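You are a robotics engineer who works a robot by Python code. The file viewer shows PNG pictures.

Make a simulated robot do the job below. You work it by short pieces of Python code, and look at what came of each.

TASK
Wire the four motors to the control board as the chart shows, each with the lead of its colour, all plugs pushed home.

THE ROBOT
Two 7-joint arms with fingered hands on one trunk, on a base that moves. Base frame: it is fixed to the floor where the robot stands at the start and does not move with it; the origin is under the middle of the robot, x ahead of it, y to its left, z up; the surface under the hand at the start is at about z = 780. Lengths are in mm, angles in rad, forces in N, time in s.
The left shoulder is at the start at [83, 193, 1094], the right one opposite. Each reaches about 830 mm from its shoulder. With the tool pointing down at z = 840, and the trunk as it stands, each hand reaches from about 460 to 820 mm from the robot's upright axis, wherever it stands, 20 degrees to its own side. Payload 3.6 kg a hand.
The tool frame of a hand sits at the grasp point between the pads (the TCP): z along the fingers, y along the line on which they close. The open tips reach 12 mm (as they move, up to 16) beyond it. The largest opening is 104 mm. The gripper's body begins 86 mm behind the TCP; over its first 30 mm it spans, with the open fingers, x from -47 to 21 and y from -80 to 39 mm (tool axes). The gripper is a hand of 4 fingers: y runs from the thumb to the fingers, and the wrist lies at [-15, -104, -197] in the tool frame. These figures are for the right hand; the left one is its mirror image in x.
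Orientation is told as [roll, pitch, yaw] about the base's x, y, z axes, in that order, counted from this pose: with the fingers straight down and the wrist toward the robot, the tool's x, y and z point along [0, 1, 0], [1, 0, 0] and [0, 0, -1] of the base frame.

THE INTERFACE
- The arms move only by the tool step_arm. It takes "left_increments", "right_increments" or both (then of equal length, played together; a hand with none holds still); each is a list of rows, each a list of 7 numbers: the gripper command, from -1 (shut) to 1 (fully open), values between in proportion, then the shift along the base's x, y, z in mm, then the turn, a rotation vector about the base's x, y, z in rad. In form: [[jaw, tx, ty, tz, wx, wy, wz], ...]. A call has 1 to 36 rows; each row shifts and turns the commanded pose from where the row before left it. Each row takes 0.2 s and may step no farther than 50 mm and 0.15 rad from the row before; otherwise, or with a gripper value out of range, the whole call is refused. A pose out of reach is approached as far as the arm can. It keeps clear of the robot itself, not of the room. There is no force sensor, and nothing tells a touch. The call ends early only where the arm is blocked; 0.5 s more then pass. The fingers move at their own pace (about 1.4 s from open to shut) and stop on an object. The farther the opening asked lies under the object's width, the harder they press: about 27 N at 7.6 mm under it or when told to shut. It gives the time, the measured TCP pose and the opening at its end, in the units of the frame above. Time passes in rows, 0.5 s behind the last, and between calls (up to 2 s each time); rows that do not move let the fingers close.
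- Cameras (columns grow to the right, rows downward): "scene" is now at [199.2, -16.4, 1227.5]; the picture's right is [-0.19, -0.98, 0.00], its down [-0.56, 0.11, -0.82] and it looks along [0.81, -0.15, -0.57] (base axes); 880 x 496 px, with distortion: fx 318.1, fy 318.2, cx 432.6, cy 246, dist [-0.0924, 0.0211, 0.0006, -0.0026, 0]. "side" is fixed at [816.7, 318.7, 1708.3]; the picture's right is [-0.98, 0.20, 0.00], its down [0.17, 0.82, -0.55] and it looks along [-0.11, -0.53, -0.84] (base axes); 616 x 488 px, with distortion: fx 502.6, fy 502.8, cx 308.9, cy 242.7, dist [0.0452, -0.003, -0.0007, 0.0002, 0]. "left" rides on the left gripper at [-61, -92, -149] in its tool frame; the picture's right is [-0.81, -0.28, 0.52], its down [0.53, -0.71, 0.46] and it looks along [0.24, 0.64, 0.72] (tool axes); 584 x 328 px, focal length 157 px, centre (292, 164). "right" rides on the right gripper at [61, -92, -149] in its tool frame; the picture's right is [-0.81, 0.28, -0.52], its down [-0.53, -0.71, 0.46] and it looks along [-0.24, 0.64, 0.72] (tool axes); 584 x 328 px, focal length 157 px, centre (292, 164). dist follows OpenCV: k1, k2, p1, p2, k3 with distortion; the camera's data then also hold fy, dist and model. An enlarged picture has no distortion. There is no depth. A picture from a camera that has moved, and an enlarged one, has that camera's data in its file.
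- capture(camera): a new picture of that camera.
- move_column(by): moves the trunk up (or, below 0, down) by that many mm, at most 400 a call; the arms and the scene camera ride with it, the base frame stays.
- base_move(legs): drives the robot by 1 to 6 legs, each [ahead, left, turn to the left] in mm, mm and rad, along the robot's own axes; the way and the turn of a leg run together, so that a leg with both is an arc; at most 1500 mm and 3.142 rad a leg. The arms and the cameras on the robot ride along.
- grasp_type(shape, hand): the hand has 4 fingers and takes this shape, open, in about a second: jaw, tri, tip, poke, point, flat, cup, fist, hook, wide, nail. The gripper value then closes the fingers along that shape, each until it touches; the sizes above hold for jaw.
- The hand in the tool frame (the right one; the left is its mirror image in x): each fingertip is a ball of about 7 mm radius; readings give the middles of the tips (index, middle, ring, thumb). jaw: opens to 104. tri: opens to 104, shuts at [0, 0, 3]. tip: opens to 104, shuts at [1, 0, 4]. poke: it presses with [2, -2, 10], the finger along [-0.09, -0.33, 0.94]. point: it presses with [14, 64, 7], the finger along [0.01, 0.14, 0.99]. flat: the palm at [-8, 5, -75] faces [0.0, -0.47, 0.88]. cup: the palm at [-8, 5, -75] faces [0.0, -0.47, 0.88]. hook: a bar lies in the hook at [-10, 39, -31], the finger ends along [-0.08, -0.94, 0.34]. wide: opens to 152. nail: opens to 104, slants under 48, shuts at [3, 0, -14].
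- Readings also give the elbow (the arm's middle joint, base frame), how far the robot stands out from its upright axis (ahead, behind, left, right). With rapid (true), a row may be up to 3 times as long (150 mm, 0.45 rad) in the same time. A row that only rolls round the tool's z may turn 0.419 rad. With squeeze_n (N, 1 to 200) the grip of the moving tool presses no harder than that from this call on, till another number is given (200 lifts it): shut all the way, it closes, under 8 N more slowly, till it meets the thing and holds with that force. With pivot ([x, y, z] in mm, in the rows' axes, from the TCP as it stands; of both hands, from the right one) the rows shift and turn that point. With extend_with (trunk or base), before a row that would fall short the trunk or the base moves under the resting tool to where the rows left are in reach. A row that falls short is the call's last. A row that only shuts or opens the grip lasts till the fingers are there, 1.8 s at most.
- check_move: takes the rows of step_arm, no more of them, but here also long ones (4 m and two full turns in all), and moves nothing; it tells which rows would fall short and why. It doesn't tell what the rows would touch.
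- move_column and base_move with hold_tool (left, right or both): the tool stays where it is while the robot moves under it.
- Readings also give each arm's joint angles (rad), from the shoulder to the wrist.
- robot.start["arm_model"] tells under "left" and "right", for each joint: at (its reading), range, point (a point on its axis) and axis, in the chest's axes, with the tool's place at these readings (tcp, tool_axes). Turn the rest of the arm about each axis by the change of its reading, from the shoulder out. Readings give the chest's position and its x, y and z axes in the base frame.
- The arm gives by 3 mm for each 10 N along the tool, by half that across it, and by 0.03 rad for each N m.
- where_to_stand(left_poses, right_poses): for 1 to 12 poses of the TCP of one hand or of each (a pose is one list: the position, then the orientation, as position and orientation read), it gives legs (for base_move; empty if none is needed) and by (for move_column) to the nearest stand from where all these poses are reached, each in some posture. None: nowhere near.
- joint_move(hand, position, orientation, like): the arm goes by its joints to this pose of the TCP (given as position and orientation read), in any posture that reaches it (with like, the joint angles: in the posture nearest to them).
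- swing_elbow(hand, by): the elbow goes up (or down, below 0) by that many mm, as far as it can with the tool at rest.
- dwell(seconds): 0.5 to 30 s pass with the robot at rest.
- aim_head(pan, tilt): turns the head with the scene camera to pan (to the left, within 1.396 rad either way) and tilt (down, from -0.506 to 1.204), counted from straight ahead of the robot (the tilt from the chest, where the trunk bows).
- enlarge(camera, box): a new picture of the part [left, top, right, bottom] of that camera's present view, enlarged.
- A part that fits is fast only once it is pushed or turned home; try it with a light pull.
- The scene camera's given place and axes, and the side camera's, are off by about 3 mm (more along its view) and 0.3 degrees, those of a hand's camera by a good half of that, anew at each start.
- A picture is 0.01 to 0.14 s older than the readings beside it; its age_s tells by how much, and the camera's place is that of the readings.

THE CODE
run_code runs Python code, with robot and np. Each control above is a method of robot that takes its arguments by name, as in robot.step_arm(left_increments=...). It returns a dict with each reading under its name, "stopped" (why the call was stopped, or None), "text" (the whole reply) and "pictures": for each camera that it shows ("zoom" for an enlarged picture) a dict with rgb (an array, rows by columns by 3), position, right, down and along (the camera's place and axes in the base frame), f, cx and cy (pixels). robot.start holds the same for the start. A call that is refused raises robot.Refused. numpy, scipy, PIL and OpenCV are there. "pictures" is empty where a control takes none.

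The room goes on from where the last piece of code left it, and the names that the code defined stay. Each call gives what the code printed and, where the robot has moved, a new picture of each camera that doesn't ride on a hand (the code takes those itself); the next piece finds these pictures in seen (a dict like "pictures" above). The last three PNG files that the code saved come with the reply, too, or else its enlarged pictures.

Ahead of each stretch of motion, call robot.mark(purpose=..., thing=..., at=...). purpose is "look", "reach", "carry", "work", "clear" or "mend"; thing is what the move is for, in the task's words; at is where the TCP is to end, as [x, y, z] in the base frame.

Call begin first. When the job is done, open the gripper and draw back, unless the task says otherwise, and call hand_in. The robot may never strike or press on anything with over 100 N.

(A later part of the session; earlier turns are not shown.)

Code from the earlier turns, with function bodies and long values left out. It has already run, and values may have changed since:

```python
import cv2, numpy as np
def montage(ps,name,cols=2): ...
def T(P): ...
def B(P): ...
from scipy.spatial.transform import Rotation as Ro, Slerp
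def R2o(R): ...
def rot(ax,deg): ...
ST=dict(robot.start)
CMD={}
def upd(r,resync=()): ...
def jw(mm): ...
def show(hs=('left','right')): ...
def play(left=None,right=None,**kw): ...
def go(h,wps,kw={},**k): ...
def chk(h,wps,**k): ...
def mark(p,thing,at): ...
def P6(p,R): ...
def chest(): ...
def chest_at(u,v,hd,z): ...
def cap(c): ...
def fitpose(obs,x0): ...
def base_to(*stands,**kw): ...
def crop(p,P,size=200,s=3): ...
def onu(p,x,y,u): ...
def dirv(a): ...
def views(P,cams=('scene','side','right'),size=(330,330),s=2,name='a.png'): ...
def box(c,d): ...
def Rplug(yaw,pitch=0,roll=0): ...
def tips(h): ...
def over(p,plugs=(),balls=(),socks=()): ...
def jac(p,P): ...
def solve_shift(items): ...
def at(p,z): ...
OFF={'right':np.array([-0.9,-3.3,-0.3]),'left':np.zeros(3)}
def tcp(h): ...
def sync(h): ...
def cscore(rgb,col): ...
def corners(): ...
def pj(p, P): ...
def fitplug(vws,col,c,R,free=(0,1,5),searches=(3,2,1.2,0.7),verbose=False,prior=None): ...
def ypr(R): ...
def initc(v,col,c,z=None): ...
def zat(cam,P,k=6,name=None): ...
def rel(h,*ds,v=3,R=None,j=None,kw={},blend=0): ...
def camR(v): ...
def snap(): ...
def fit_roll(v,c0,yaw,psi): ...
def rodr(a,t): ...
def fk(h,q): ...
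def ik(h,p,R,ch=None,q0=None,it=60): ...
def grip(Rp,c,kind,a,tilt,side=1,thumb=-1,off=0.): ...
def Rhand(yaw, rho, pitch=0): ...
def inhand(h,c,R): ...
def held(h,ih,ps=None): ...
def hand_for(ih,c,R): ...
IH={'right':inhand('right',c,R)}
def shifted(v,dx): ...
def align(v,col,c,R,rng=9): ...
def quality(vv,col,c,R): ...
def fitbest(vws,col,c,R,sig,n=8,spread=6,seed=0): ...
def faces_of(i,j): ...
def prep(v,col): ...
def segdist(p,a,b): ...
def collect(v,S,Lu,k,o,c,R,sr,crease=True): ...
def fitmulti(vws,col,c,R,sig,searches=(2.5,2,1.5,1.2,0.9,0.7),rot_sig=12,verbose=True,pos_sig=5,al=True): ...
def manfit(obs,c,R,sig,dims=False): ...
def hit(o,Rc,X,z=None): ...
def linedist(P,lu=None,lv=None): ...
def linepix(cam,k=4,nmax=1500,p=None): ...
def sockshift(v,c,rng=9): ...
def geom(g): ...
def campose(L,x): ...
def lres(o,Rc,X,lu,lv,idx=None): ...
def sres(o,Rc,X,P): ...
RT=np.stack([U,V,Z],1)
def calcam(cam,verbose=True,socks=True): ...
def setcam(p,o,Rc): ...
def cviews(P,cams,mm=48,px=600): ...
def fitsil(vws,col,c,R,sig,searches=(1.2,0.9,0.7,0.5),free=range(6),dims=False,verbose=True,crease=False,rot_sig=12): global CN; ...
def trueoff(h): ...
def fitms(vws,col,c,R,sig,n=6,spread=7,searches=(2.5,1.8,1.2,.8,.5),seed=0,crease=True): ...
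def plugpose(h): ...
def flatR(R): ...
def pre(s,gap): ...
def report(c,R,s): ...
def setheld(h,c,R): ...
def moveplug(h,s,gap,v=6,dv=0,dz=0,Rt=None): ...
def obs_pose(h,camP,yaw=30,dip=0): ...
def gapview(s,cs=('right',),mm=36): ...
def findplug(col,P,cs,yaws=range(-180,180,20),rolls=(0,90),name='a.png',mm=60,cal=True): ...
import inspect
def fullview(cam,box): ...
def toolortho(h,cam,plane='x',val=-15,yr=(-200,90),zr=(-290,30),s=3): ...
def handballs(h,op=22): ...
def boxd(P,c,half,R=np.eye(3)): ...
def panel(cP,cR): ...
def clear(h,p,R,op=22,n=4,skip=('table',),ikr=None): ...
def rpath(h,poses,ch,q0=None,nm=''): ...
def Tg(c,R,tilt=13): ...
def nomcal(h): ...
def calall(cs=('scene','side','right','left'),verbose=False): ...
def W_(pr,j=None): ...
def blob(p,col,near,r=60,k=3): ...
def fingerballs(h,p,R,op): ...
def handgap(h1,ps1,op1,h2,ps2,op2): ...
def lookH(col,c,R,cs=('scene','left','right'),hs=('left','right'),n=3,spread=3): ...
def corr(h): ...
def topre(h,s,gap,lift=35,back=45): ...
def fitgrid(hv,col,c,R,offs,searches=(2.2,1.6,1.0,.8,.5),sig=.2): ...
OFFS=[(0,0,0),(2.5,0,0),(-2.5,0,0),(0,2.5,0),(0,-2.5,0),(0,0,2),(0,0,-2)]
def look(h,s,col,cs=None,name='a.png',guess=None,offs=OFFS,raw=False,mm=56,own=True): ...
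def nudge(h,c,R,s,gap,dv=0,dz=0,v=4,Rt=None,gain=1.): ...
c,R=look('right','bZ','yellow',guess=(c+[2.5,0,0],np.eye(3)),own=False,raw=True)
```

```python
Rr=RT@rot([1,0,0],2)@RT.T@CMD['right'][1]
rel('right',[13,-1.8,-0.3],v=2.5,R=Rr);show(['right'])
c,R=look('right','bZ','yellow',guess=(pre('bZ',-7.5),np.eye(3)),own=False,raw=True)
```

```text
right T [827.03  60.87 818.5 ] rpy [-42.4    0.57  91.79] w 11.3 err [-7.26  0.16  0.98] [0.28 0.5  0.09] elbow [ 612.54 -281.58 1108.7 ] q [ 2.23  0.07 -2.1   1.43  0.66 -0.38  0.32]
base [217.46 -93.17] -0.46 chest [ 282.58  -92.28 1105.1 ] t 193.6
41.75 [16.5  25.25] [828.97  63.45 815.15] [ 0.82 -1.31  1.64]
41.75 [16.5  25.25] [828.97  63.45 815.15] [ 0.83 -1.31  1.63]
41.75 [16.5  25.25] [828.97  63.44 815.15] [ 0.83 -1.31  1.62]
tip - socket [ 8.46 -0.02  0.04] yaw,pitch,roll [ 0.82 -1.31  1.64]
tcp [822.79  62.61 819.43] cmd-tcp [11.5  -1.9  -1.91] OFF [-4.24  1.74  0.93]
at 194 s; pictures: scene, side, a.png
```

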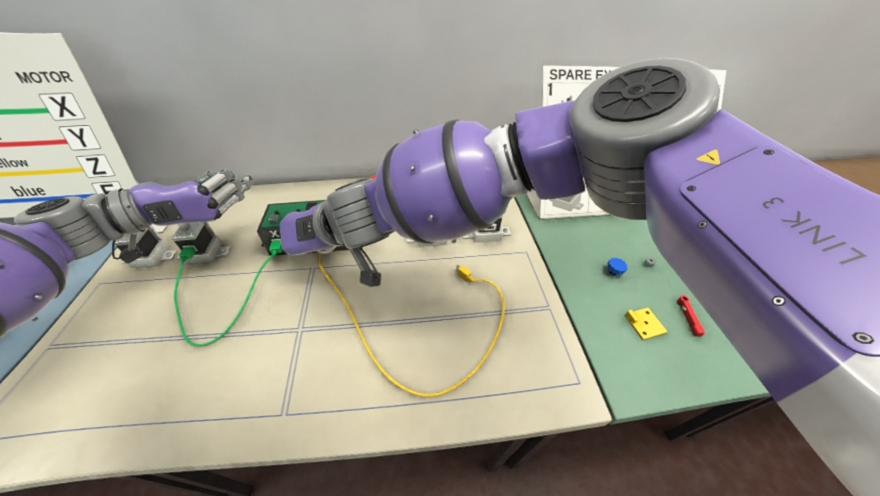

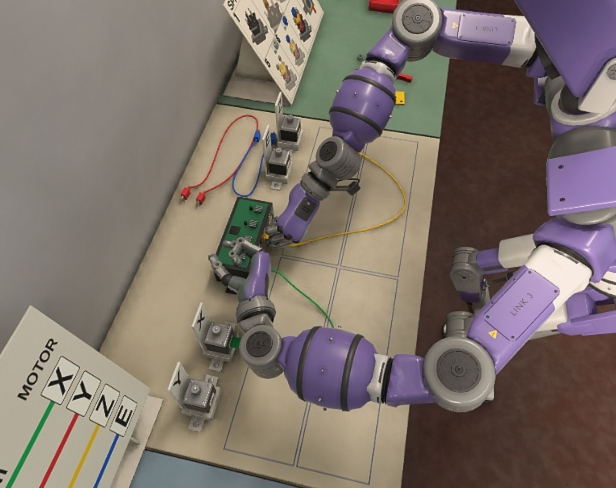

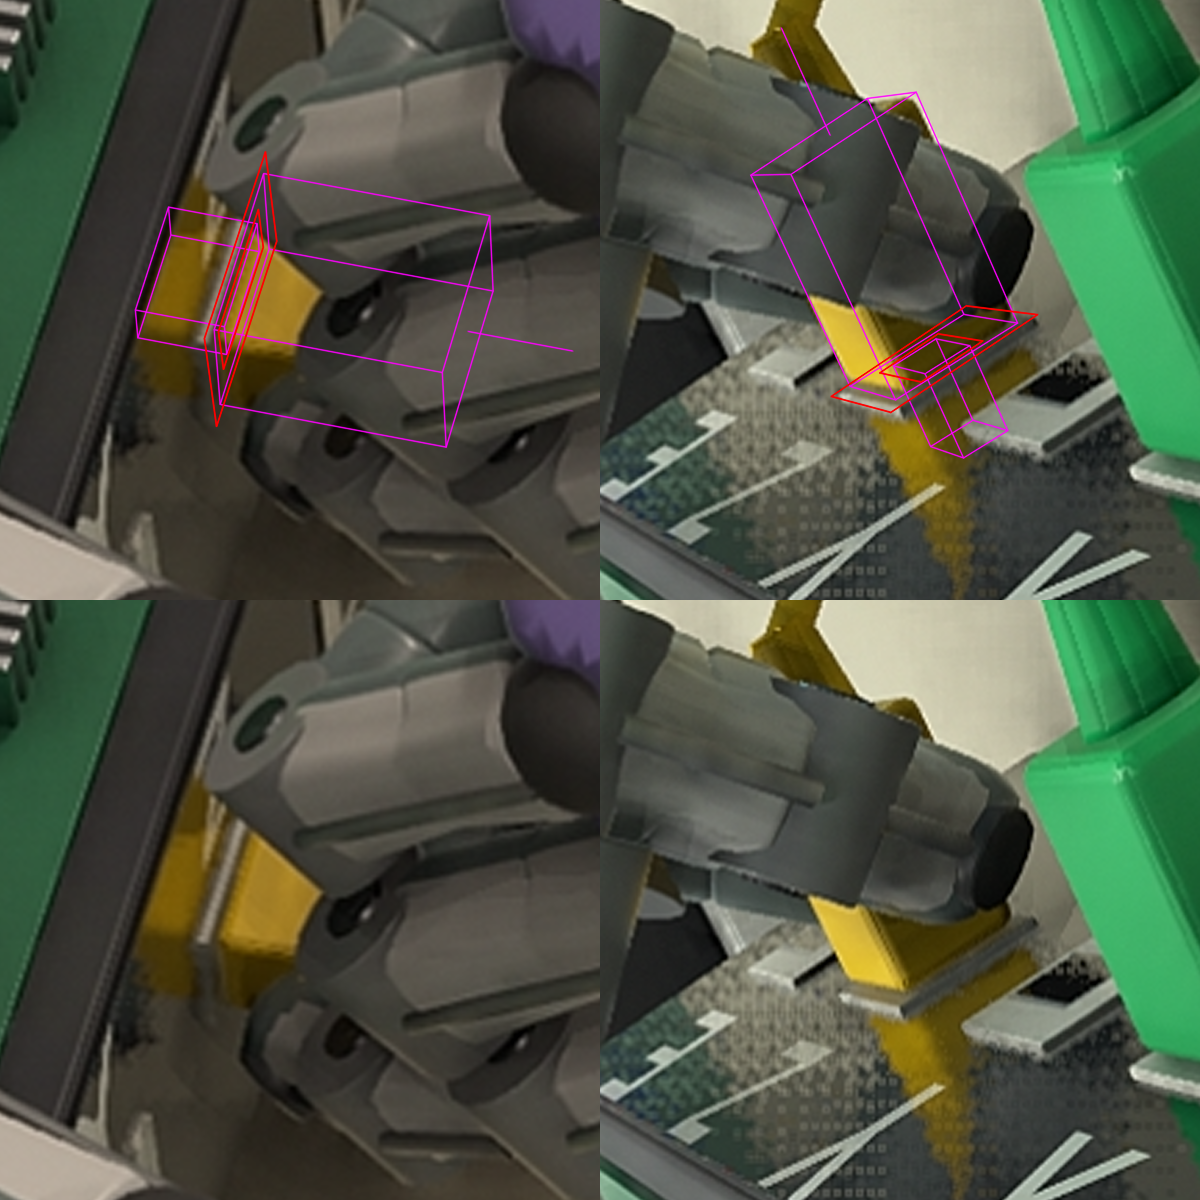

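```python
rel('right',[-15,2.3,0.3],v=4);show(['right'])
c,R=look('right','bZ','yellow',guess=(pre('bZ',-8.3),np.eye(3)),own=False,raw=True,offs=OFFS[:3])
c2,R2=findplug('yellow',[765,-190,787],('side','scene'),name='b.png')
```

```text
right T [824.84  59.88 817.7 ] rpy [-42.86   0.69  91.38] w 10.9 err [ 5.55 -3.12 -0.12] [ 0.18  0.04 -0.31] elbow [ 612.9  -287.77 1104.1 ] q [ 2.22  0.08 -2.07  1.47  0.62 -0.43  0.33]
base [217.68 -93.18] -0.52 chest [ 284.03  -91.85 1106.1 ] t 195.1
36.5 [20.5 16. ] [828.61  63.04 815.21] [ 3.66  1.15 -4.45]
36.0 [20. 16.] [828.61  63.05 815.21] [ 3.66  1.14 -4.41]
10.0 [5.75 4.25] [831.54  63.83 815.65] [-1.47  0.88 -1.11]
tip - socket [ 8.06  0.53 -0.73] yaw,pitch,roll [ 3.66  1.15 -4.45]
tcp [820.6   61.63 818.63] cmd-tcp [-1.31  1.38 -0.81] OFF [-4.24  1.74  0.93]
-0.75 [ 0.   -0.75] [ 753.19 -188.15  786.8 ] [-166.59   -0.8    -1.37]
-3.75 [ 0.   -3.75] [ 759.96 -188.56  786.37] [-176.7    -1.54    0.69]
-3.75 [ 0.   -3.75] [ 759.05 -189.03  786.99] [-114.62    0.71    0.47]
at 195 s; pictures: scene, side, a.png, b.png
```

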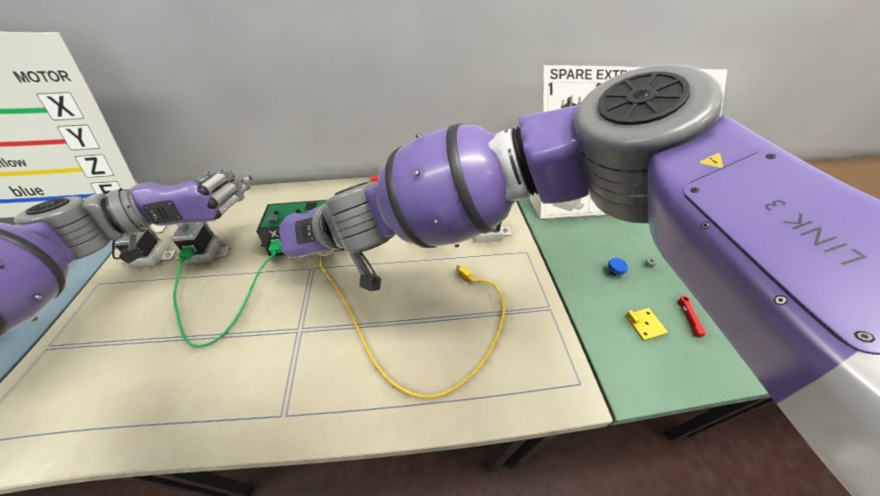

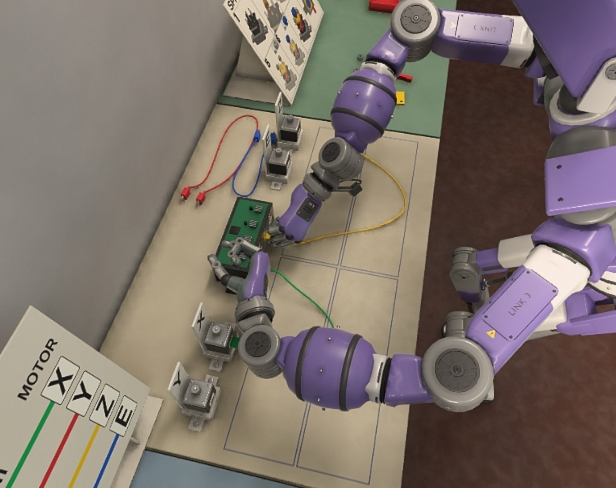

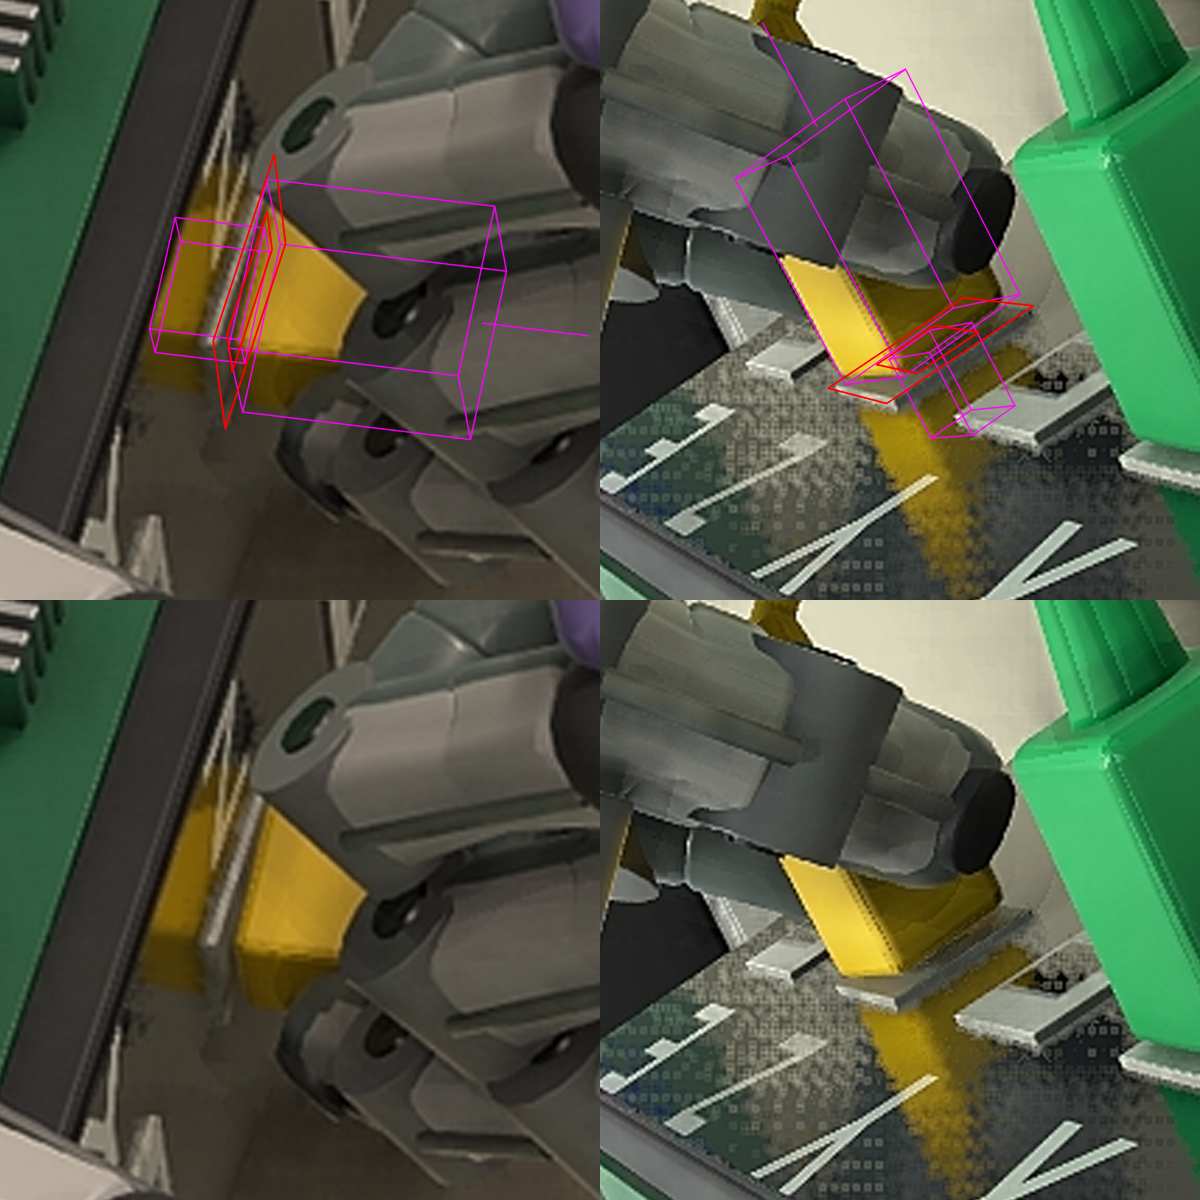

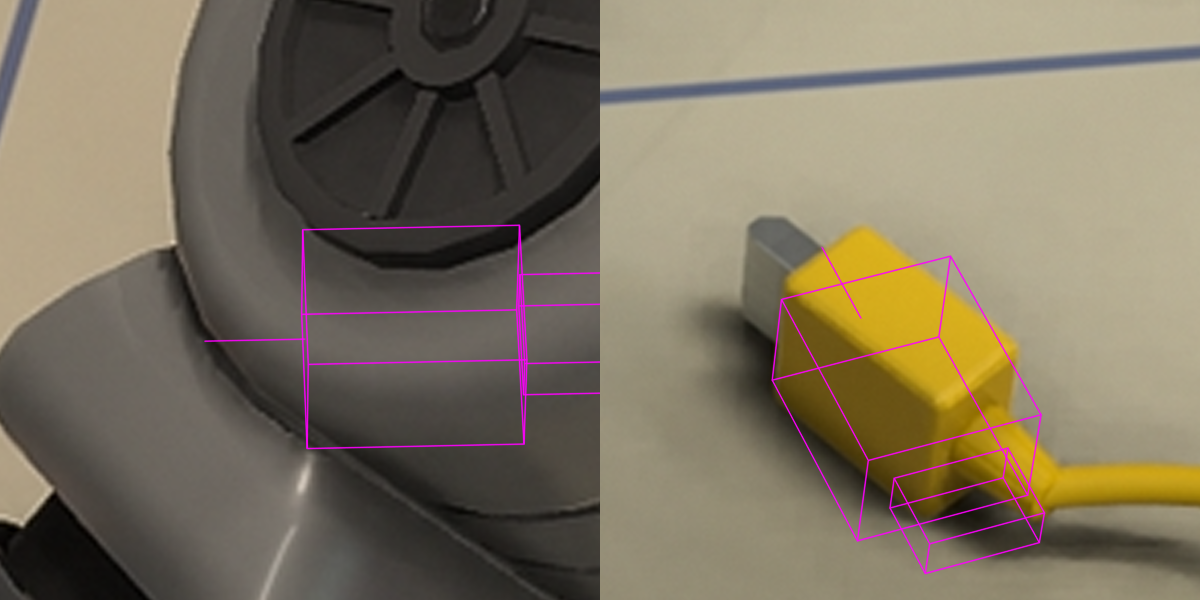

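```python
c2,R2=findplug('yellow',[757,-188,789],('scene',),rolls=(90,),yaws=range(0,70,10),name='b.png')
g2=grip(Rplug(ypr(R2)[0],0,90),at(c2,789.1),'T',5.8,15,1,-1,off=1.4);print(g2[0])
wp=[([800,60,960],None,None),(g2[0]+[0,15,130],g2[1],jw(22)),(g2[0],None,None)]
print(rpath('left',[(w[0],w[1] if w[1] is not None else (CMD['left'][1] if i==0 else g2[1])) for i,w in enumerate(wp)],chest()))
chk('left',wp)
```

```text
52.5 [52.5] [ 756.2  -187.43  787.11] [35.08  2.23 89.75]
52.5 [52.5] [ 756.2  -187.43  787.11] [35.08  2.23 89.75]
52.5 [52.5] [ 756.19 -187.42  787.11] [35.08  2.23 89.75]
[ 761.75 -183.53  794.17]
 0 [800  60 960] err 0.0 marg 0.65 [ 1.46  1.21 -1.09  1.87 -0.17  0.46 -0.1 ] elb [ 418.  382. 1020.] wr [666. 238. 985.] [(95, 'board'), (143, 'motX')]
 1 [ 762. -169.  924.] err 0.0 marg 0.22 [ 2.68  0.22 -2.34  1.52 -0.37  0.46  2.77] elb [ 578.  146. 1236.] wr [ 755.  -45. 1111.] [(76, 'labE'), (86, 'motE')]
 2 [ 762. -184.  794.] err 0.0 marg 0.13 [ 2.43  0.11 -2.44  1.41 -0.21  0.27  2.51] elb [ 609.  113. 1160.] wr [755. -60. 981.] [(12, 'motE'), (42, 'motZ')]
[ 2.43  0.11 -2.44  1.41 -0.21  0.27  2.51]
left hand would fall short: row 2, 3, 4, 5, 6, 7 (row 2: the arm would meet the other arm; short by 13.0 mm and 0.087 rad; the last pose is in reach with the trunk moved by 100.0 mm; with extend_with the robot looks for a place from which the rows are in reach)
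left fingertips at the last pose, as now bent (base frame): [[623.0, -495.0, 790.0], [640.0, -470.0, 837.0], [657.0, -463.0, 841.0], [616.0, -460.0, 792.0]]
at 195 s; pictures: scene, side, b.png
```

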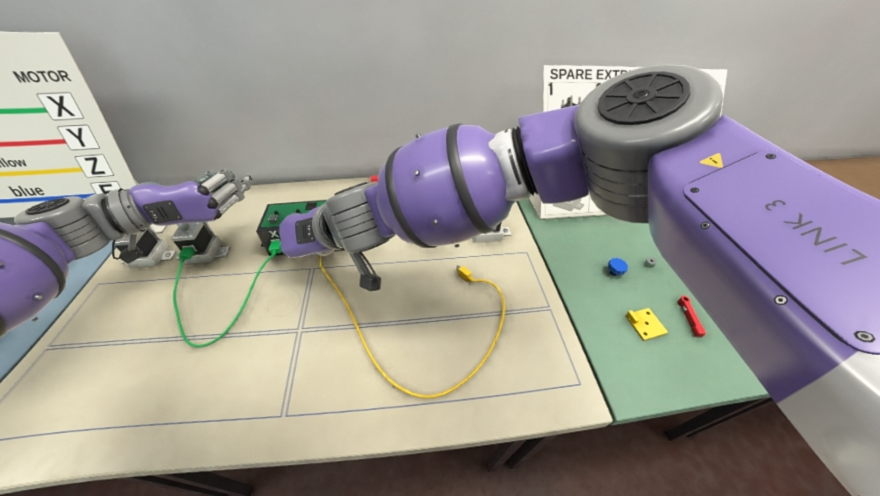

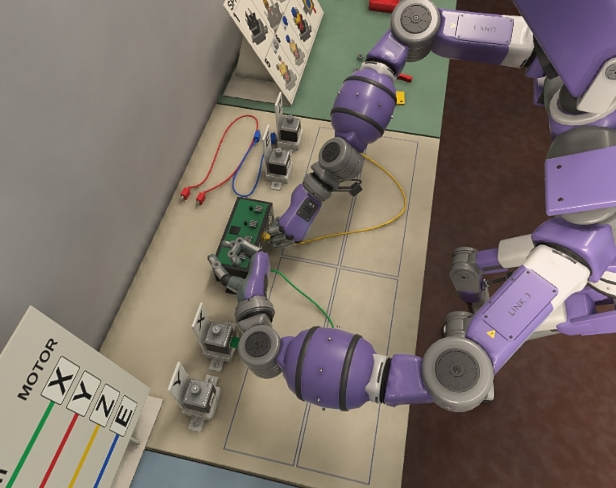

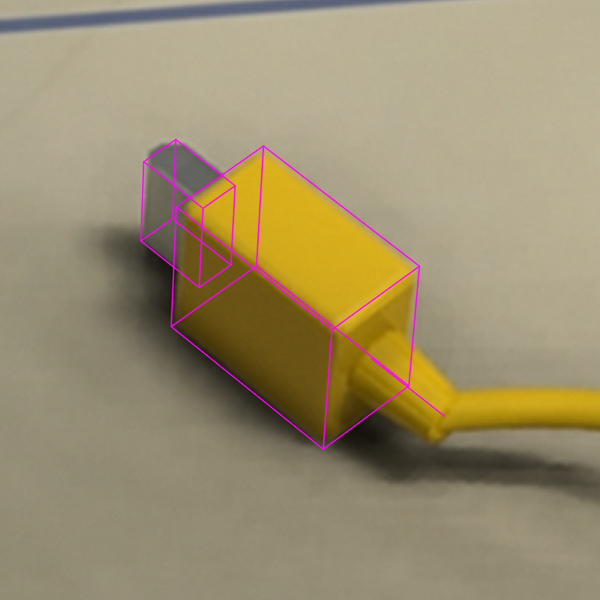

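```python
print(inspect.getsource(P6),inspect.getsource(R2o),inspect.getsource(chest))
c2=np.array([754.7,-186.9,789.1]);R2=Rplug(35,0,90);g2=grip(R2,c2,'T',5.8,15,1,-1,off=1.4)
def jtrace(h,q1,q0=None,n=11,ch=None):
    c,C=ch or chest();q0=np.array(ST[h+'_joint angles'] if q0 is None else q0)
    for t in np.linspace(0,1,n):
        a,b,pts,axs=fk(h,q0*(1-t)+np.array(q1)*t);p=T(c+C@a);k=dict(elbow=T(c+C@pts[3]),wrist=T(c+C@pts[5]))
        print(round(t,1),p.round(),k['elbow'].round(),clear(h,p,C@b,ikr=k,n=2,skip=()))
k=ik('left',g2[0]+[-10,0,90],g2[1],q0=[1.6,.3,-1,1.6,1,-1,0]);print(k)
print(ik('left',g2[0],g2[1],q0=k['q']));jtrace('left',k['q'])
```

```text
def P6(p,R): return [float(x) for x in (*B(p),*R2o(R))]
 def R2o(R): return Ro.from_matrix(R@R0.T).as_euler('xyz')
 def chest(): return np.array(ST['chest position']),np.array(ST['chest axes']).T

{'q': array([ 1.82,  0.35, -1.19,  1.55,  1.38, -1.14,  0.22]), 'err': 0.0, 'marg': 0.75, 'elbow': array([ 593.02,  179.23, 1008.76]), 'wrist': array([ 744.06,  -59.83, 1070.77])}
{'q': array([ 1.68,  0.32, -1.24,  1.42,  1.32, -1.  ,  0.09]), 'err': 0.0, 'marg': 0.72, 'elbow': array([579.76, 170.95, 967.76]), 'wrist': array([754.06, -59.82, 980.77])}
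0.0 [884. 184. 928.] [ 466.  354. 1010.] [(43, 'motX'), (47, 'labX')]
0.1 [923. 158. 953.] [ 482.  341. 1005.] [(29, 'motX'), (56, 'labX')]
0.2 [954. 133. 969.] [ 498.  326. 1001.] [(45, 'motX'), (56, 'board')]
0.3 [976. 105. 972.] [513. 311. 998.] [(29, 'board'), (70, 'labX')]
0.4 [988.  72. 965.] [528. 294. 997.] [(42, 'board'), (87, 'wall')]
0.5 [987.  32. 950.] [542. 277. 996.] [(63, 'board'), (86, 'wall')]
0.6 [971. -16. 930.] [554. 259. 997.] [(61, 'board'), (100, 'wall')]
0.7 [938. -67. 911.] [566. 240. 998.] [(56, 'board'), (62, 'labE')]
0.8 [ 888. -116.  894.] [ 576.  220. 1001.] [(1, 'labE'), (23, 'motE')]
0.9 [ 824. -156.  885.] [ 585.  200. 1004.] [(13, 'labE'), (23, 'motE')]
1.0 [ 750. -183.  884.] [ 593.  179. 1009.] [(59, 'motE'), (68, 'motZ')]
at 195 s; pictures: none, as the robot has not moved
```

```python
Rob=CMD['left'][1]
for P_,ya in(([740,20,990],-40),([720,0,980],-50)):
    Rm=RT@rot([0,0,1],ya)@RT.T@Rob
    qa=rpath('left',[(tcp('left'),Rob),(np.array(P_,float),Rm)],chest());jtrace('left',k['q'],qa,n=7)
```

```text
0 [887. 186. 926.] err 0.0 marg 0.97 [ 1.56  1.01 -1.08  1.11 -0.22  1.03 -0.12] elb [ 469.  349. 1002.] wr [753. 363. 952.] [(39, 'motX'), (44, 'labX')]
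 1 [740.  20. 990.] err 0.0 marg 0.69 [ 1.67  0.99 -1.13  1.51 -0.31  1.32  0.06] elb [ 481.  346. 1017.] wr [ 752.  242. 1015.] [(91, 'board'), (109, 'motX')]
0.0 [740.  20. 990.] [ 481.  346. 1017.] [(91, 'board'), (109, 'motX')]
0.2 [ 817.  -23. 1050.] [ 506.  323. 1011.] [(87, 'board'), (131, 'labX')]
0.3 [ 886.  -45. 1069.] [ 528.  298. 1006.] [(100, 'board'), (154, 'table')]
0.5 [ 927.  -71. 1041.] [ 549.  271. 1004.] [(121, 'board'), (127, 'labE')]
0.7 [ 921. -112.  981.] [ 566.  242. 1004.] [(56, 'labE'), (107, 'motE')]
0.8 [ 858. -157.  919.] [ 581.  211. 1005.] [(15, 'labE'), (45, 'motE')]
1.0 [ 750. -183.  884.] [ 593.  179. 1009.] [(59, 'motE'), (68, 'motZ')]
 0 [887. 186. 926.] err 0.0 marg 0.97 [ 1.56  1.01 -1.08  1.11 -0.22  1.03 -0.12] elb [ 469.  349. 1002.] wr [753. 363. 952.] [(39, 'motX'), (44, 'labX')]
 1 [720.   0. 980.] err 0.0 marg 0.54 [ 1.7   0.9  -1.18  1.44 -0.31  1.47  0.03] elb [ 503.  327. 1014.] wr [ 770.  217. 1005.] [(68, 'board'), (108, 'labX')]
0.0 [720.  -0. 980.] [ 503.  327. 1014.] [(68, 'board'), (108, 'labX')]
0.2 [ 800.  -51. 1045.] [ 523.  306. 1009.] [(76, 'board'), (132, 'labX')]
0.3 [ 874.  -75. 1072.] [ 541.  284. 1006.] [(94, 'board'), (152, 'table')]
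0.5 [ 922.  -96. 1048.] [ 557.  259. 1005.] [(117, 'board'), (124, 'labE')]
0.7 [ 921. -129.  987.] [ 571.  234. 1005.] [(60, 'labE'), (112, 'motE')]
0.8 [ 859. -165.  922.] [ 583.  207. 1006.] [(19, 'labE'), (46, 'labZ')]
1.0 [ 750. -183.  884.] [ 593.  179. 1009.] [(59, 'motE'), (68, 'motZ')]
at 195 s; pictures: none, as the robot has not moved
```

```python
Pm=np.array([745,-160,975.]);k=ik('left',Pm,g2[1],q0=[1.6,.3,-1,1.6,1,-1,0]);print(k);jtrace('left',k['q'],n=11)
```

```text
{'q': array([ 2.  ,  0.41, -1.16,  1.59,  1.54, -1.25,  0.27]), 'err': 0.0, 'marg': 0.76, 'elbow': array([ 598.77,  197.16, 1064.37]), 'wrist': array([ 738.79,  -36.81, 1161.59])}
0.0 [884. 184. 928.] [ 466.  354. 1010.] [(43, 'motX'), (47, 'labX')]
0.1 [926. 162. 968.] [ 483.  342. 1009.] [(32, 'motX'), (60, 'labX')]
0.2 [960. 141. 998.] [ 499.  329. 1009.] [(55, 'motX'), (66, 'board')]
0.3 [ 983.  117. 1014.] [ 515.  315. 1012.] [(56, 'board'), (84, 'labX')]
0.4 [ 996.   86. 1018.] [ 530.  300. 1015.] [(80, 'wall'), (81, 'board')]
0.5 [ 995.   46. 1012.] [ 545.  285. 1021.] [(78, 'wall'), (113, 'board')]
0.6 [ 978.   -2. 1002.] [ 558.  268. 1027.] [(93, 'wall'), (129, 'board')]
0.7 [943. -54. 989.] [ 570.  251. 1035.] [(100, 'labE'), (115, 'board')]
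0.8 [ 890. -102.  979.] [ 581.  234. 1044.] [(58, 'labE'), (108, 'motE')]
0.9 [ 822. -140.  974.] [ 591.  216. 1054.] [(76, 'labE'), (104, 'labZ')]
1.0 [ 745. -160.  975.] [ 599.  197. 1064.] [(119, 'labE'), (135, 'labZ')]
at 195 s; pictures: none, as the robot has not moved
```

```python
def release(h,press=11,dv=0,op=25):
    """from the light pull: press flush again, come back to neutral, open"""
    rel(h,[press+2,dv,0],[-press+2,-dv,0],v=4)
    play(**{h:[[jw(op),0,0,0,0,0,0]]})
mark('work','yellow plug in board socket Z: press flush',tcp('right'))
release('right',10,-1.8)
p,R=CMD['right'];zt=(RT.T@R)[:,2];p0=T(p)
HP=np.array([715,-150,930.]);Rh=Rplug(25,0,35);gi=grip(Rh,HP,'W',-3.5,42,1,-1,off=-1.2)
mark('clear','yellow plug in board socket Z',[680,-320,990])
go('right',[(p0-45*zt,None,None),(p0-70*zt+[-20,-50,40],None,None),([680,-320,990],gi[1],jw(28))],v=38);show(['right'])
calall(('side','left'));cz,Rz,vv=fitgrid(cviews(pre('bZ',-8.3),('side','left'),mm=56),'yellow',pre('bZ',-8.3),np.eye(3),OFFS[:3]);report(cz,Rz,'bZ')
montage([v['rgb'] for v in vv],'a.png')
def jmove(h,p,R,like):
    P=P6(p,R);r=upd(robot.joint_move(hand=h,position=P[:3],orientation=P[3:],like=[float(x) for x in like]));CMD[h]=(B(p),R);return r
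mark('reach','second yellow plug',g2[0])
jmove('left',Pm,g2[1],k['q']);show()
```

```text
right T [ 682.05 -321.57  990.  ] rpy [-42.11 -35.07 114.88] w 26.2 err [ 2.05 -1.57  0.  ] [ 0.1  -0.06 -0.19] elbow [ 365.56 -590.14 1112.7 ] q [ 2.72  1.41 -2.33  1.76 -0.01  1.11  0.83]
base [217.55 -93.13] -0.46 chest [ 284.56  -92.06 1105.2 ] t 202.1
98.25 [51.25 47.  ] [827.94  64.62 817.22] [ 2.37 -0.14  0.71]
98.25 [51.25 47.  ] [827.94  64.62 817.22] [ 2.37 -0.14  0.71]
31.75 [ 4.   27.75] [832.42  64.36 817.15] [-1.49  0.37  0.58]
tip - socket [7.41 1.67 1.71] yaw,pitch,roll [ 2.37 -0.14  0.71]
left T [ 745.08 -159.89  975.3 ] rpy [-14.95   0.   -55.01] w 21.8 err [0.08 0.11 0.3 ] [ 0.03 -0.04 -0.01] elbow [ 594.98  192.75 1054.4 ] q [ 1.97  0.39 -1.1   1.59  1.5  -1.29  0.27]
right T [ 682.5  -321.36  989.5 ] rpy [-41.88 -34.84 114.93] w 26.2 err [ 2.5  -1.36 -0.5 ] [-0.19  0.02 -0.  ] elbow [ 366.53 -589.6  1117.7 ] q [ 2.72  1.41 -2.33  1.76 -0.01  1.11  0.83]
base [217.59 -93.22] -0.46 chest [ 283.6   -91.39 1105.3 ] t 205.4
at 205 s; pictures: scene, side, a.png
```

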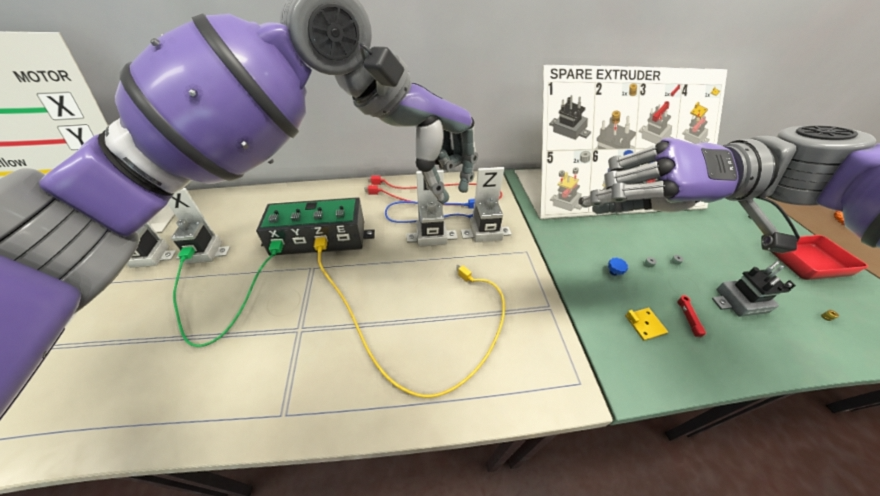

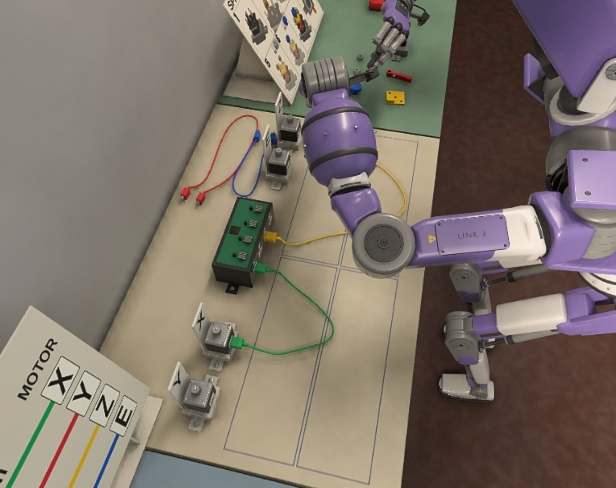

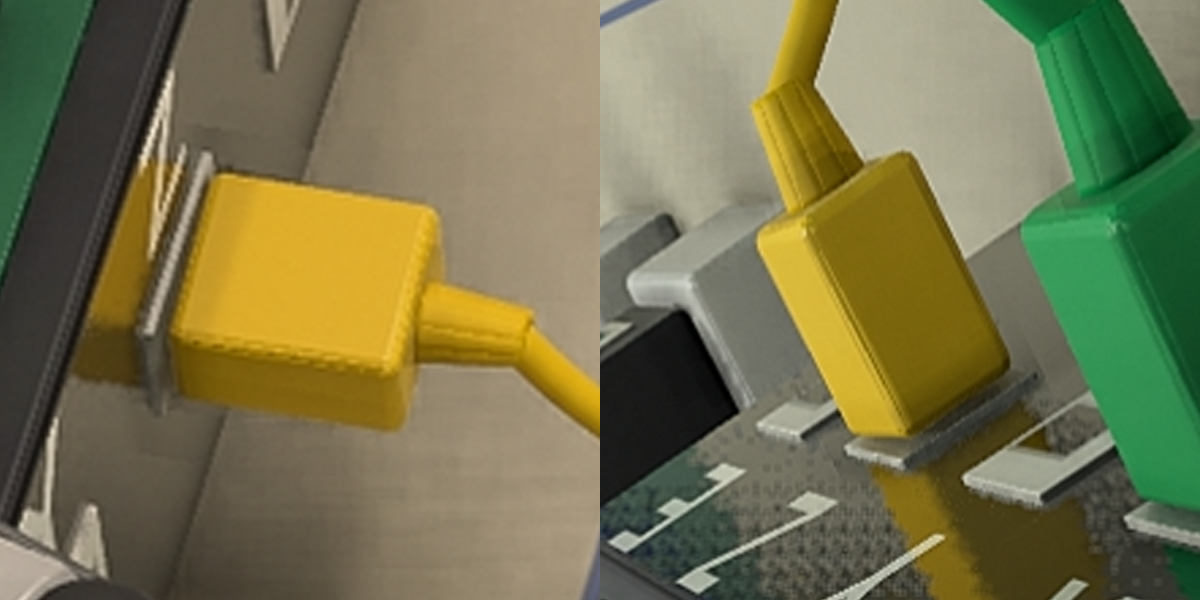

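```python
calall(('side','scene','right','left'))
ims=[]
for s,col in(('bZ','yellow'),('bX','green'),('mX','green')):
    hv=cviews(pre(s,-8.3)+[4,0,0],('side','scene'),mm=44,px=640);cz,Rz,vv=fitgrid(hv,col,pre(s,-8.0),np.eye(3),OFFS[:1]+OFFS[5:]);report(cz,Rz,s);ims+=[hv[0]['rgb'],hv[1]['rgb']]
montage(ims[0::2]+ims[1::2],'a.png',3)
```

```text
53.0 [25. 28.] [828.64  63.12 815.11] [ 1.34 -2.02 -2.84]
53.0 [25. 28.] [828.64  63.12 815.11] [ 1.34 -2.01 -2.82]
53.0 [25. 28.] [828.64  63.12 815.11] [ 1.34 -2.02 -2.84]
tip - socket [ 8.11 -0.18  0.24] yaw,pitch,roll [ 1.34 -2.02 -2.84]
59.0 [28. 31.] [828.91 143.73 815.03] [ 0.34 -0.47 -0.34]
59.0 [28. 31.] [828.91 143.73 815.03] [ 0.34 -0.47 -0.33]
58.0 [34.5 23.5] [828.26 144.59 816.17] [-0.1   0.6  -1.27]
tip - socket [ 8.4   0.25 -0.36] yaw,pitch,roll [ 0.34 -0.47 -0.34]
92.25 [59.75 32.5 ] [828.53 308.36 816.24] [0.97 2.92 4.29]
92.25 [59.75 32.5 ] [828.53 308.36 816.24] [0.98 2.9  4.34]
92.25 [59.75 32.5 ] [828.53 308.36 816.24] [0.97 2.91 4.31]
tip - socket [ 7.84  0.34 -0.3 ] yaw,pitch,roll [0.97 2.92 4.29]
at 205 s; pictures: a.png
```

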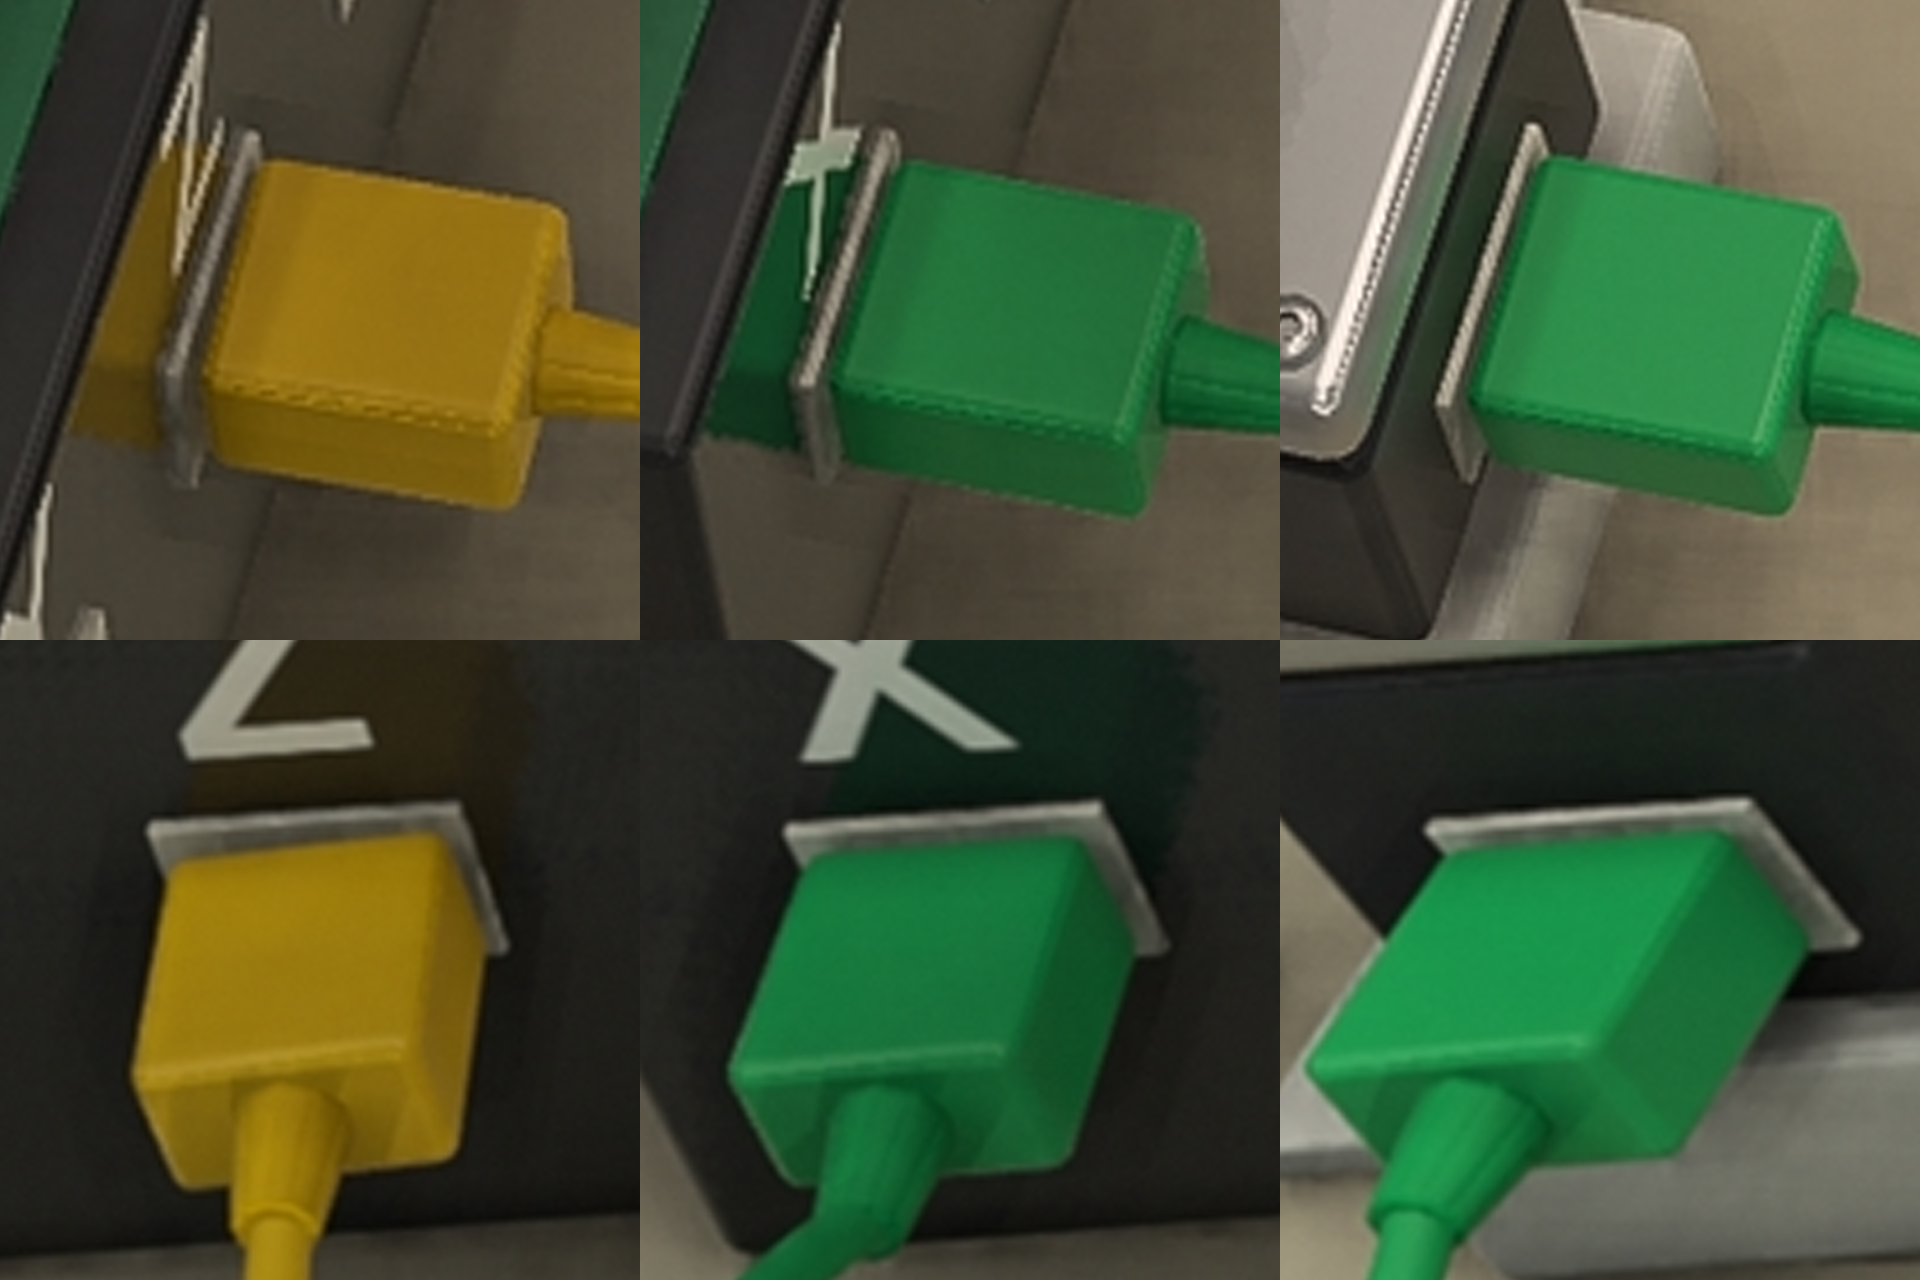

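```python
c2,R2=findplug('yellow',c2,('scene','right','left'),rolls=(90,),yaws=range(20,60,10),name=None,cal=False)
g2=grip(Rplug(ypr(R2)[0],0,90),at(c2,789.1),'T',5.8,15,1,-1,off=1.4)
go('left',[(g2[0]+[-3,3,80],g2[1],jw(22)),(g2[0]+[0,0,25],None,None)],v=30);show(['left'])
c2,R2=lookH('yellow',c2,R2,cs=('scene','left','right'),hs=('left',))
```

```text
127.25 [44.5  35.25 47.5 ] [ 754.65 -187.56  788.82] [36.09 -0.23 89.52]
127.25 [44.5  35.25 47.5 ] [ 754.65 -187.56  788.82] [36.09 -0.23 89.52]
127.25 [44.5  35.25 47.5 ] [ 754.65 -187.56  788.82] [36.09 -0.23 89.52]
left T [ 759.96 -182.6   819.4 ] rpy [-15.07  -0.06 -54.03] w 21.8 err [-0.17  0.97  0.23] [-0.09  0.02 -0.12] elbow [586.52 173.96 981.2 ] q [ 1.72  0.33 -1.23  1.47  1.32 -1.04  0.15]
base [217.59 -93.22] -0.46 chest [ 283.69  -91.35 1105.1 ] t 207.4
126.0 [46.75 43.25 36.  ] [ 754.71 -187.37  789.07] [35.8   0.17 89.48]
126.0 [46.75 43.25 36.  ] [ 754.71 -187.37  789.07] [35.8   0.17 89.48]
126.0 [46.75 43.25 36.  ] [ 754.71 -187.37  789.07] [35.8   0.17 89.48]
left tips in plug frame [[6.8, 23.6, 15.9], [6.6, 26.5, -20.5]] tcp [ 7.6 27.5 -2.4] OFF [-0.6  1.9 -2.9]
at 207 s; pictures: scene, side, a.png
```

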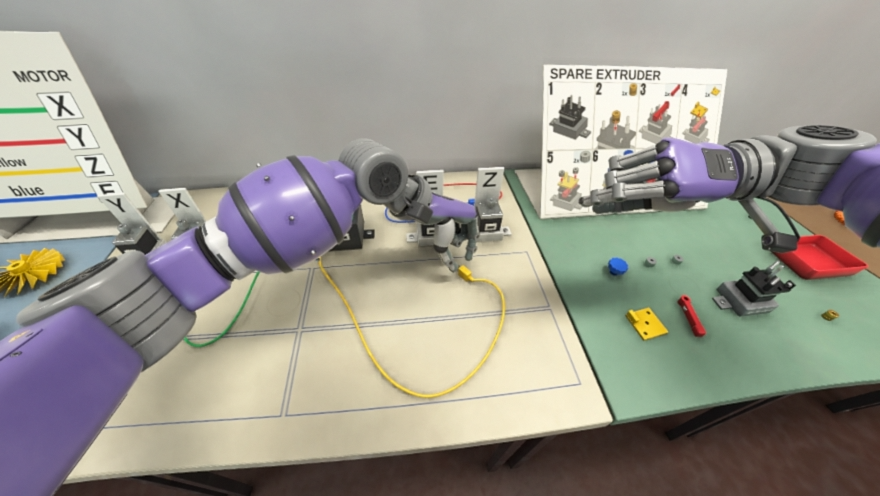

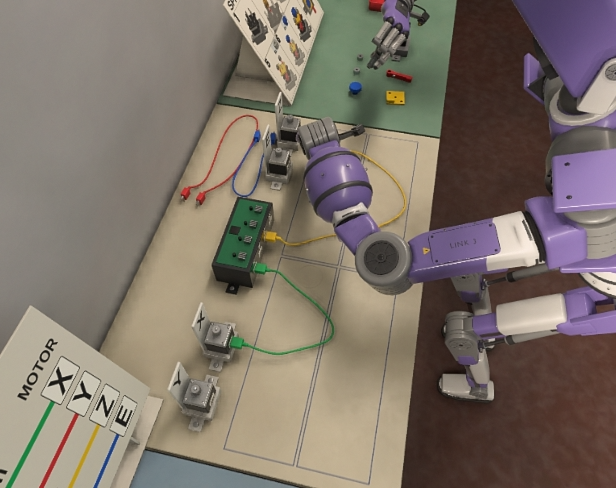

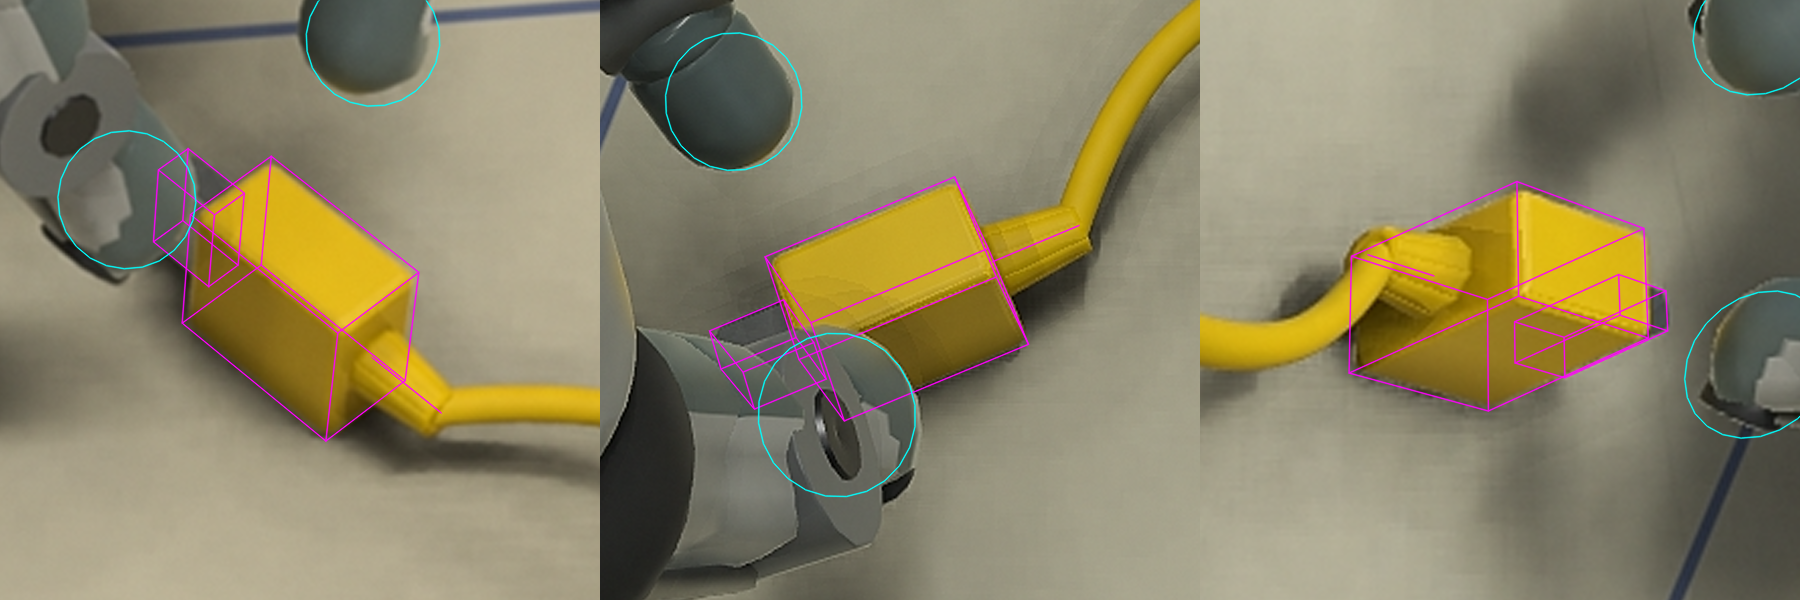

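```python
g2=grip(Rplug(ypr(R2)[0],0,90),at(c2,789.1),'T',5.5,15,1,-1,off=1.4);d=corr('left')
go('left',[(g2[0]+d+[0,0,14],g2[1],None),(g2[0]+d,None,None)],v=10,blend=5)
calall(('left',));print('tcp-target',(tcp('left')-g2[0])@R2)
play(left=[[-1,0,0,0,0,0,0]],squeeze_n=14);show(['left'])
c2,R2=lookH('yellow',c2,R2,cs=('scene','left','right'),hs=('left',));IH['left']=inhand('left',c2-OFF['left'],R2)
```

```text
tcp-target [2.47 0.75 0.69]
left T [ 761.83 -185.05  797.5 ] rpy [-15.13   0.   -53.92] w 5.9 err [1.08 1.39 0.65] [-0.07  0.1   0.28] elbow [579.7  168.39 971.1 ] q [ 1.7   0.32 -1.26  1.43  1.32 -0.99  0.13]
base [217.59 -93.22] -0.46 chest [ 283.6   -91.39 1105.  ] t 209.7
108.25 [35.75 39.25 33.25] [ 754.35 -186.83  790.32] [33.77  0.04 89.6 ]
108.25 [35.75 39.25 33.25] [ 754.35 -186.83  790.32] [33.77  0.04 89.6 ]
108.25 [35.75 39.25 33.25] [ 754.35 -186.83  790.32] [33.77  0.04 89.6 ]
left tips in plug frame [[7.5, 1.9, 9.4], [7.7, 2.2, -11.6]] tcp [8.9 4.7 1. ] OFF [ 0.4  2.3 -2.5]
at 210 s; pictures: scene, side, a.png
```

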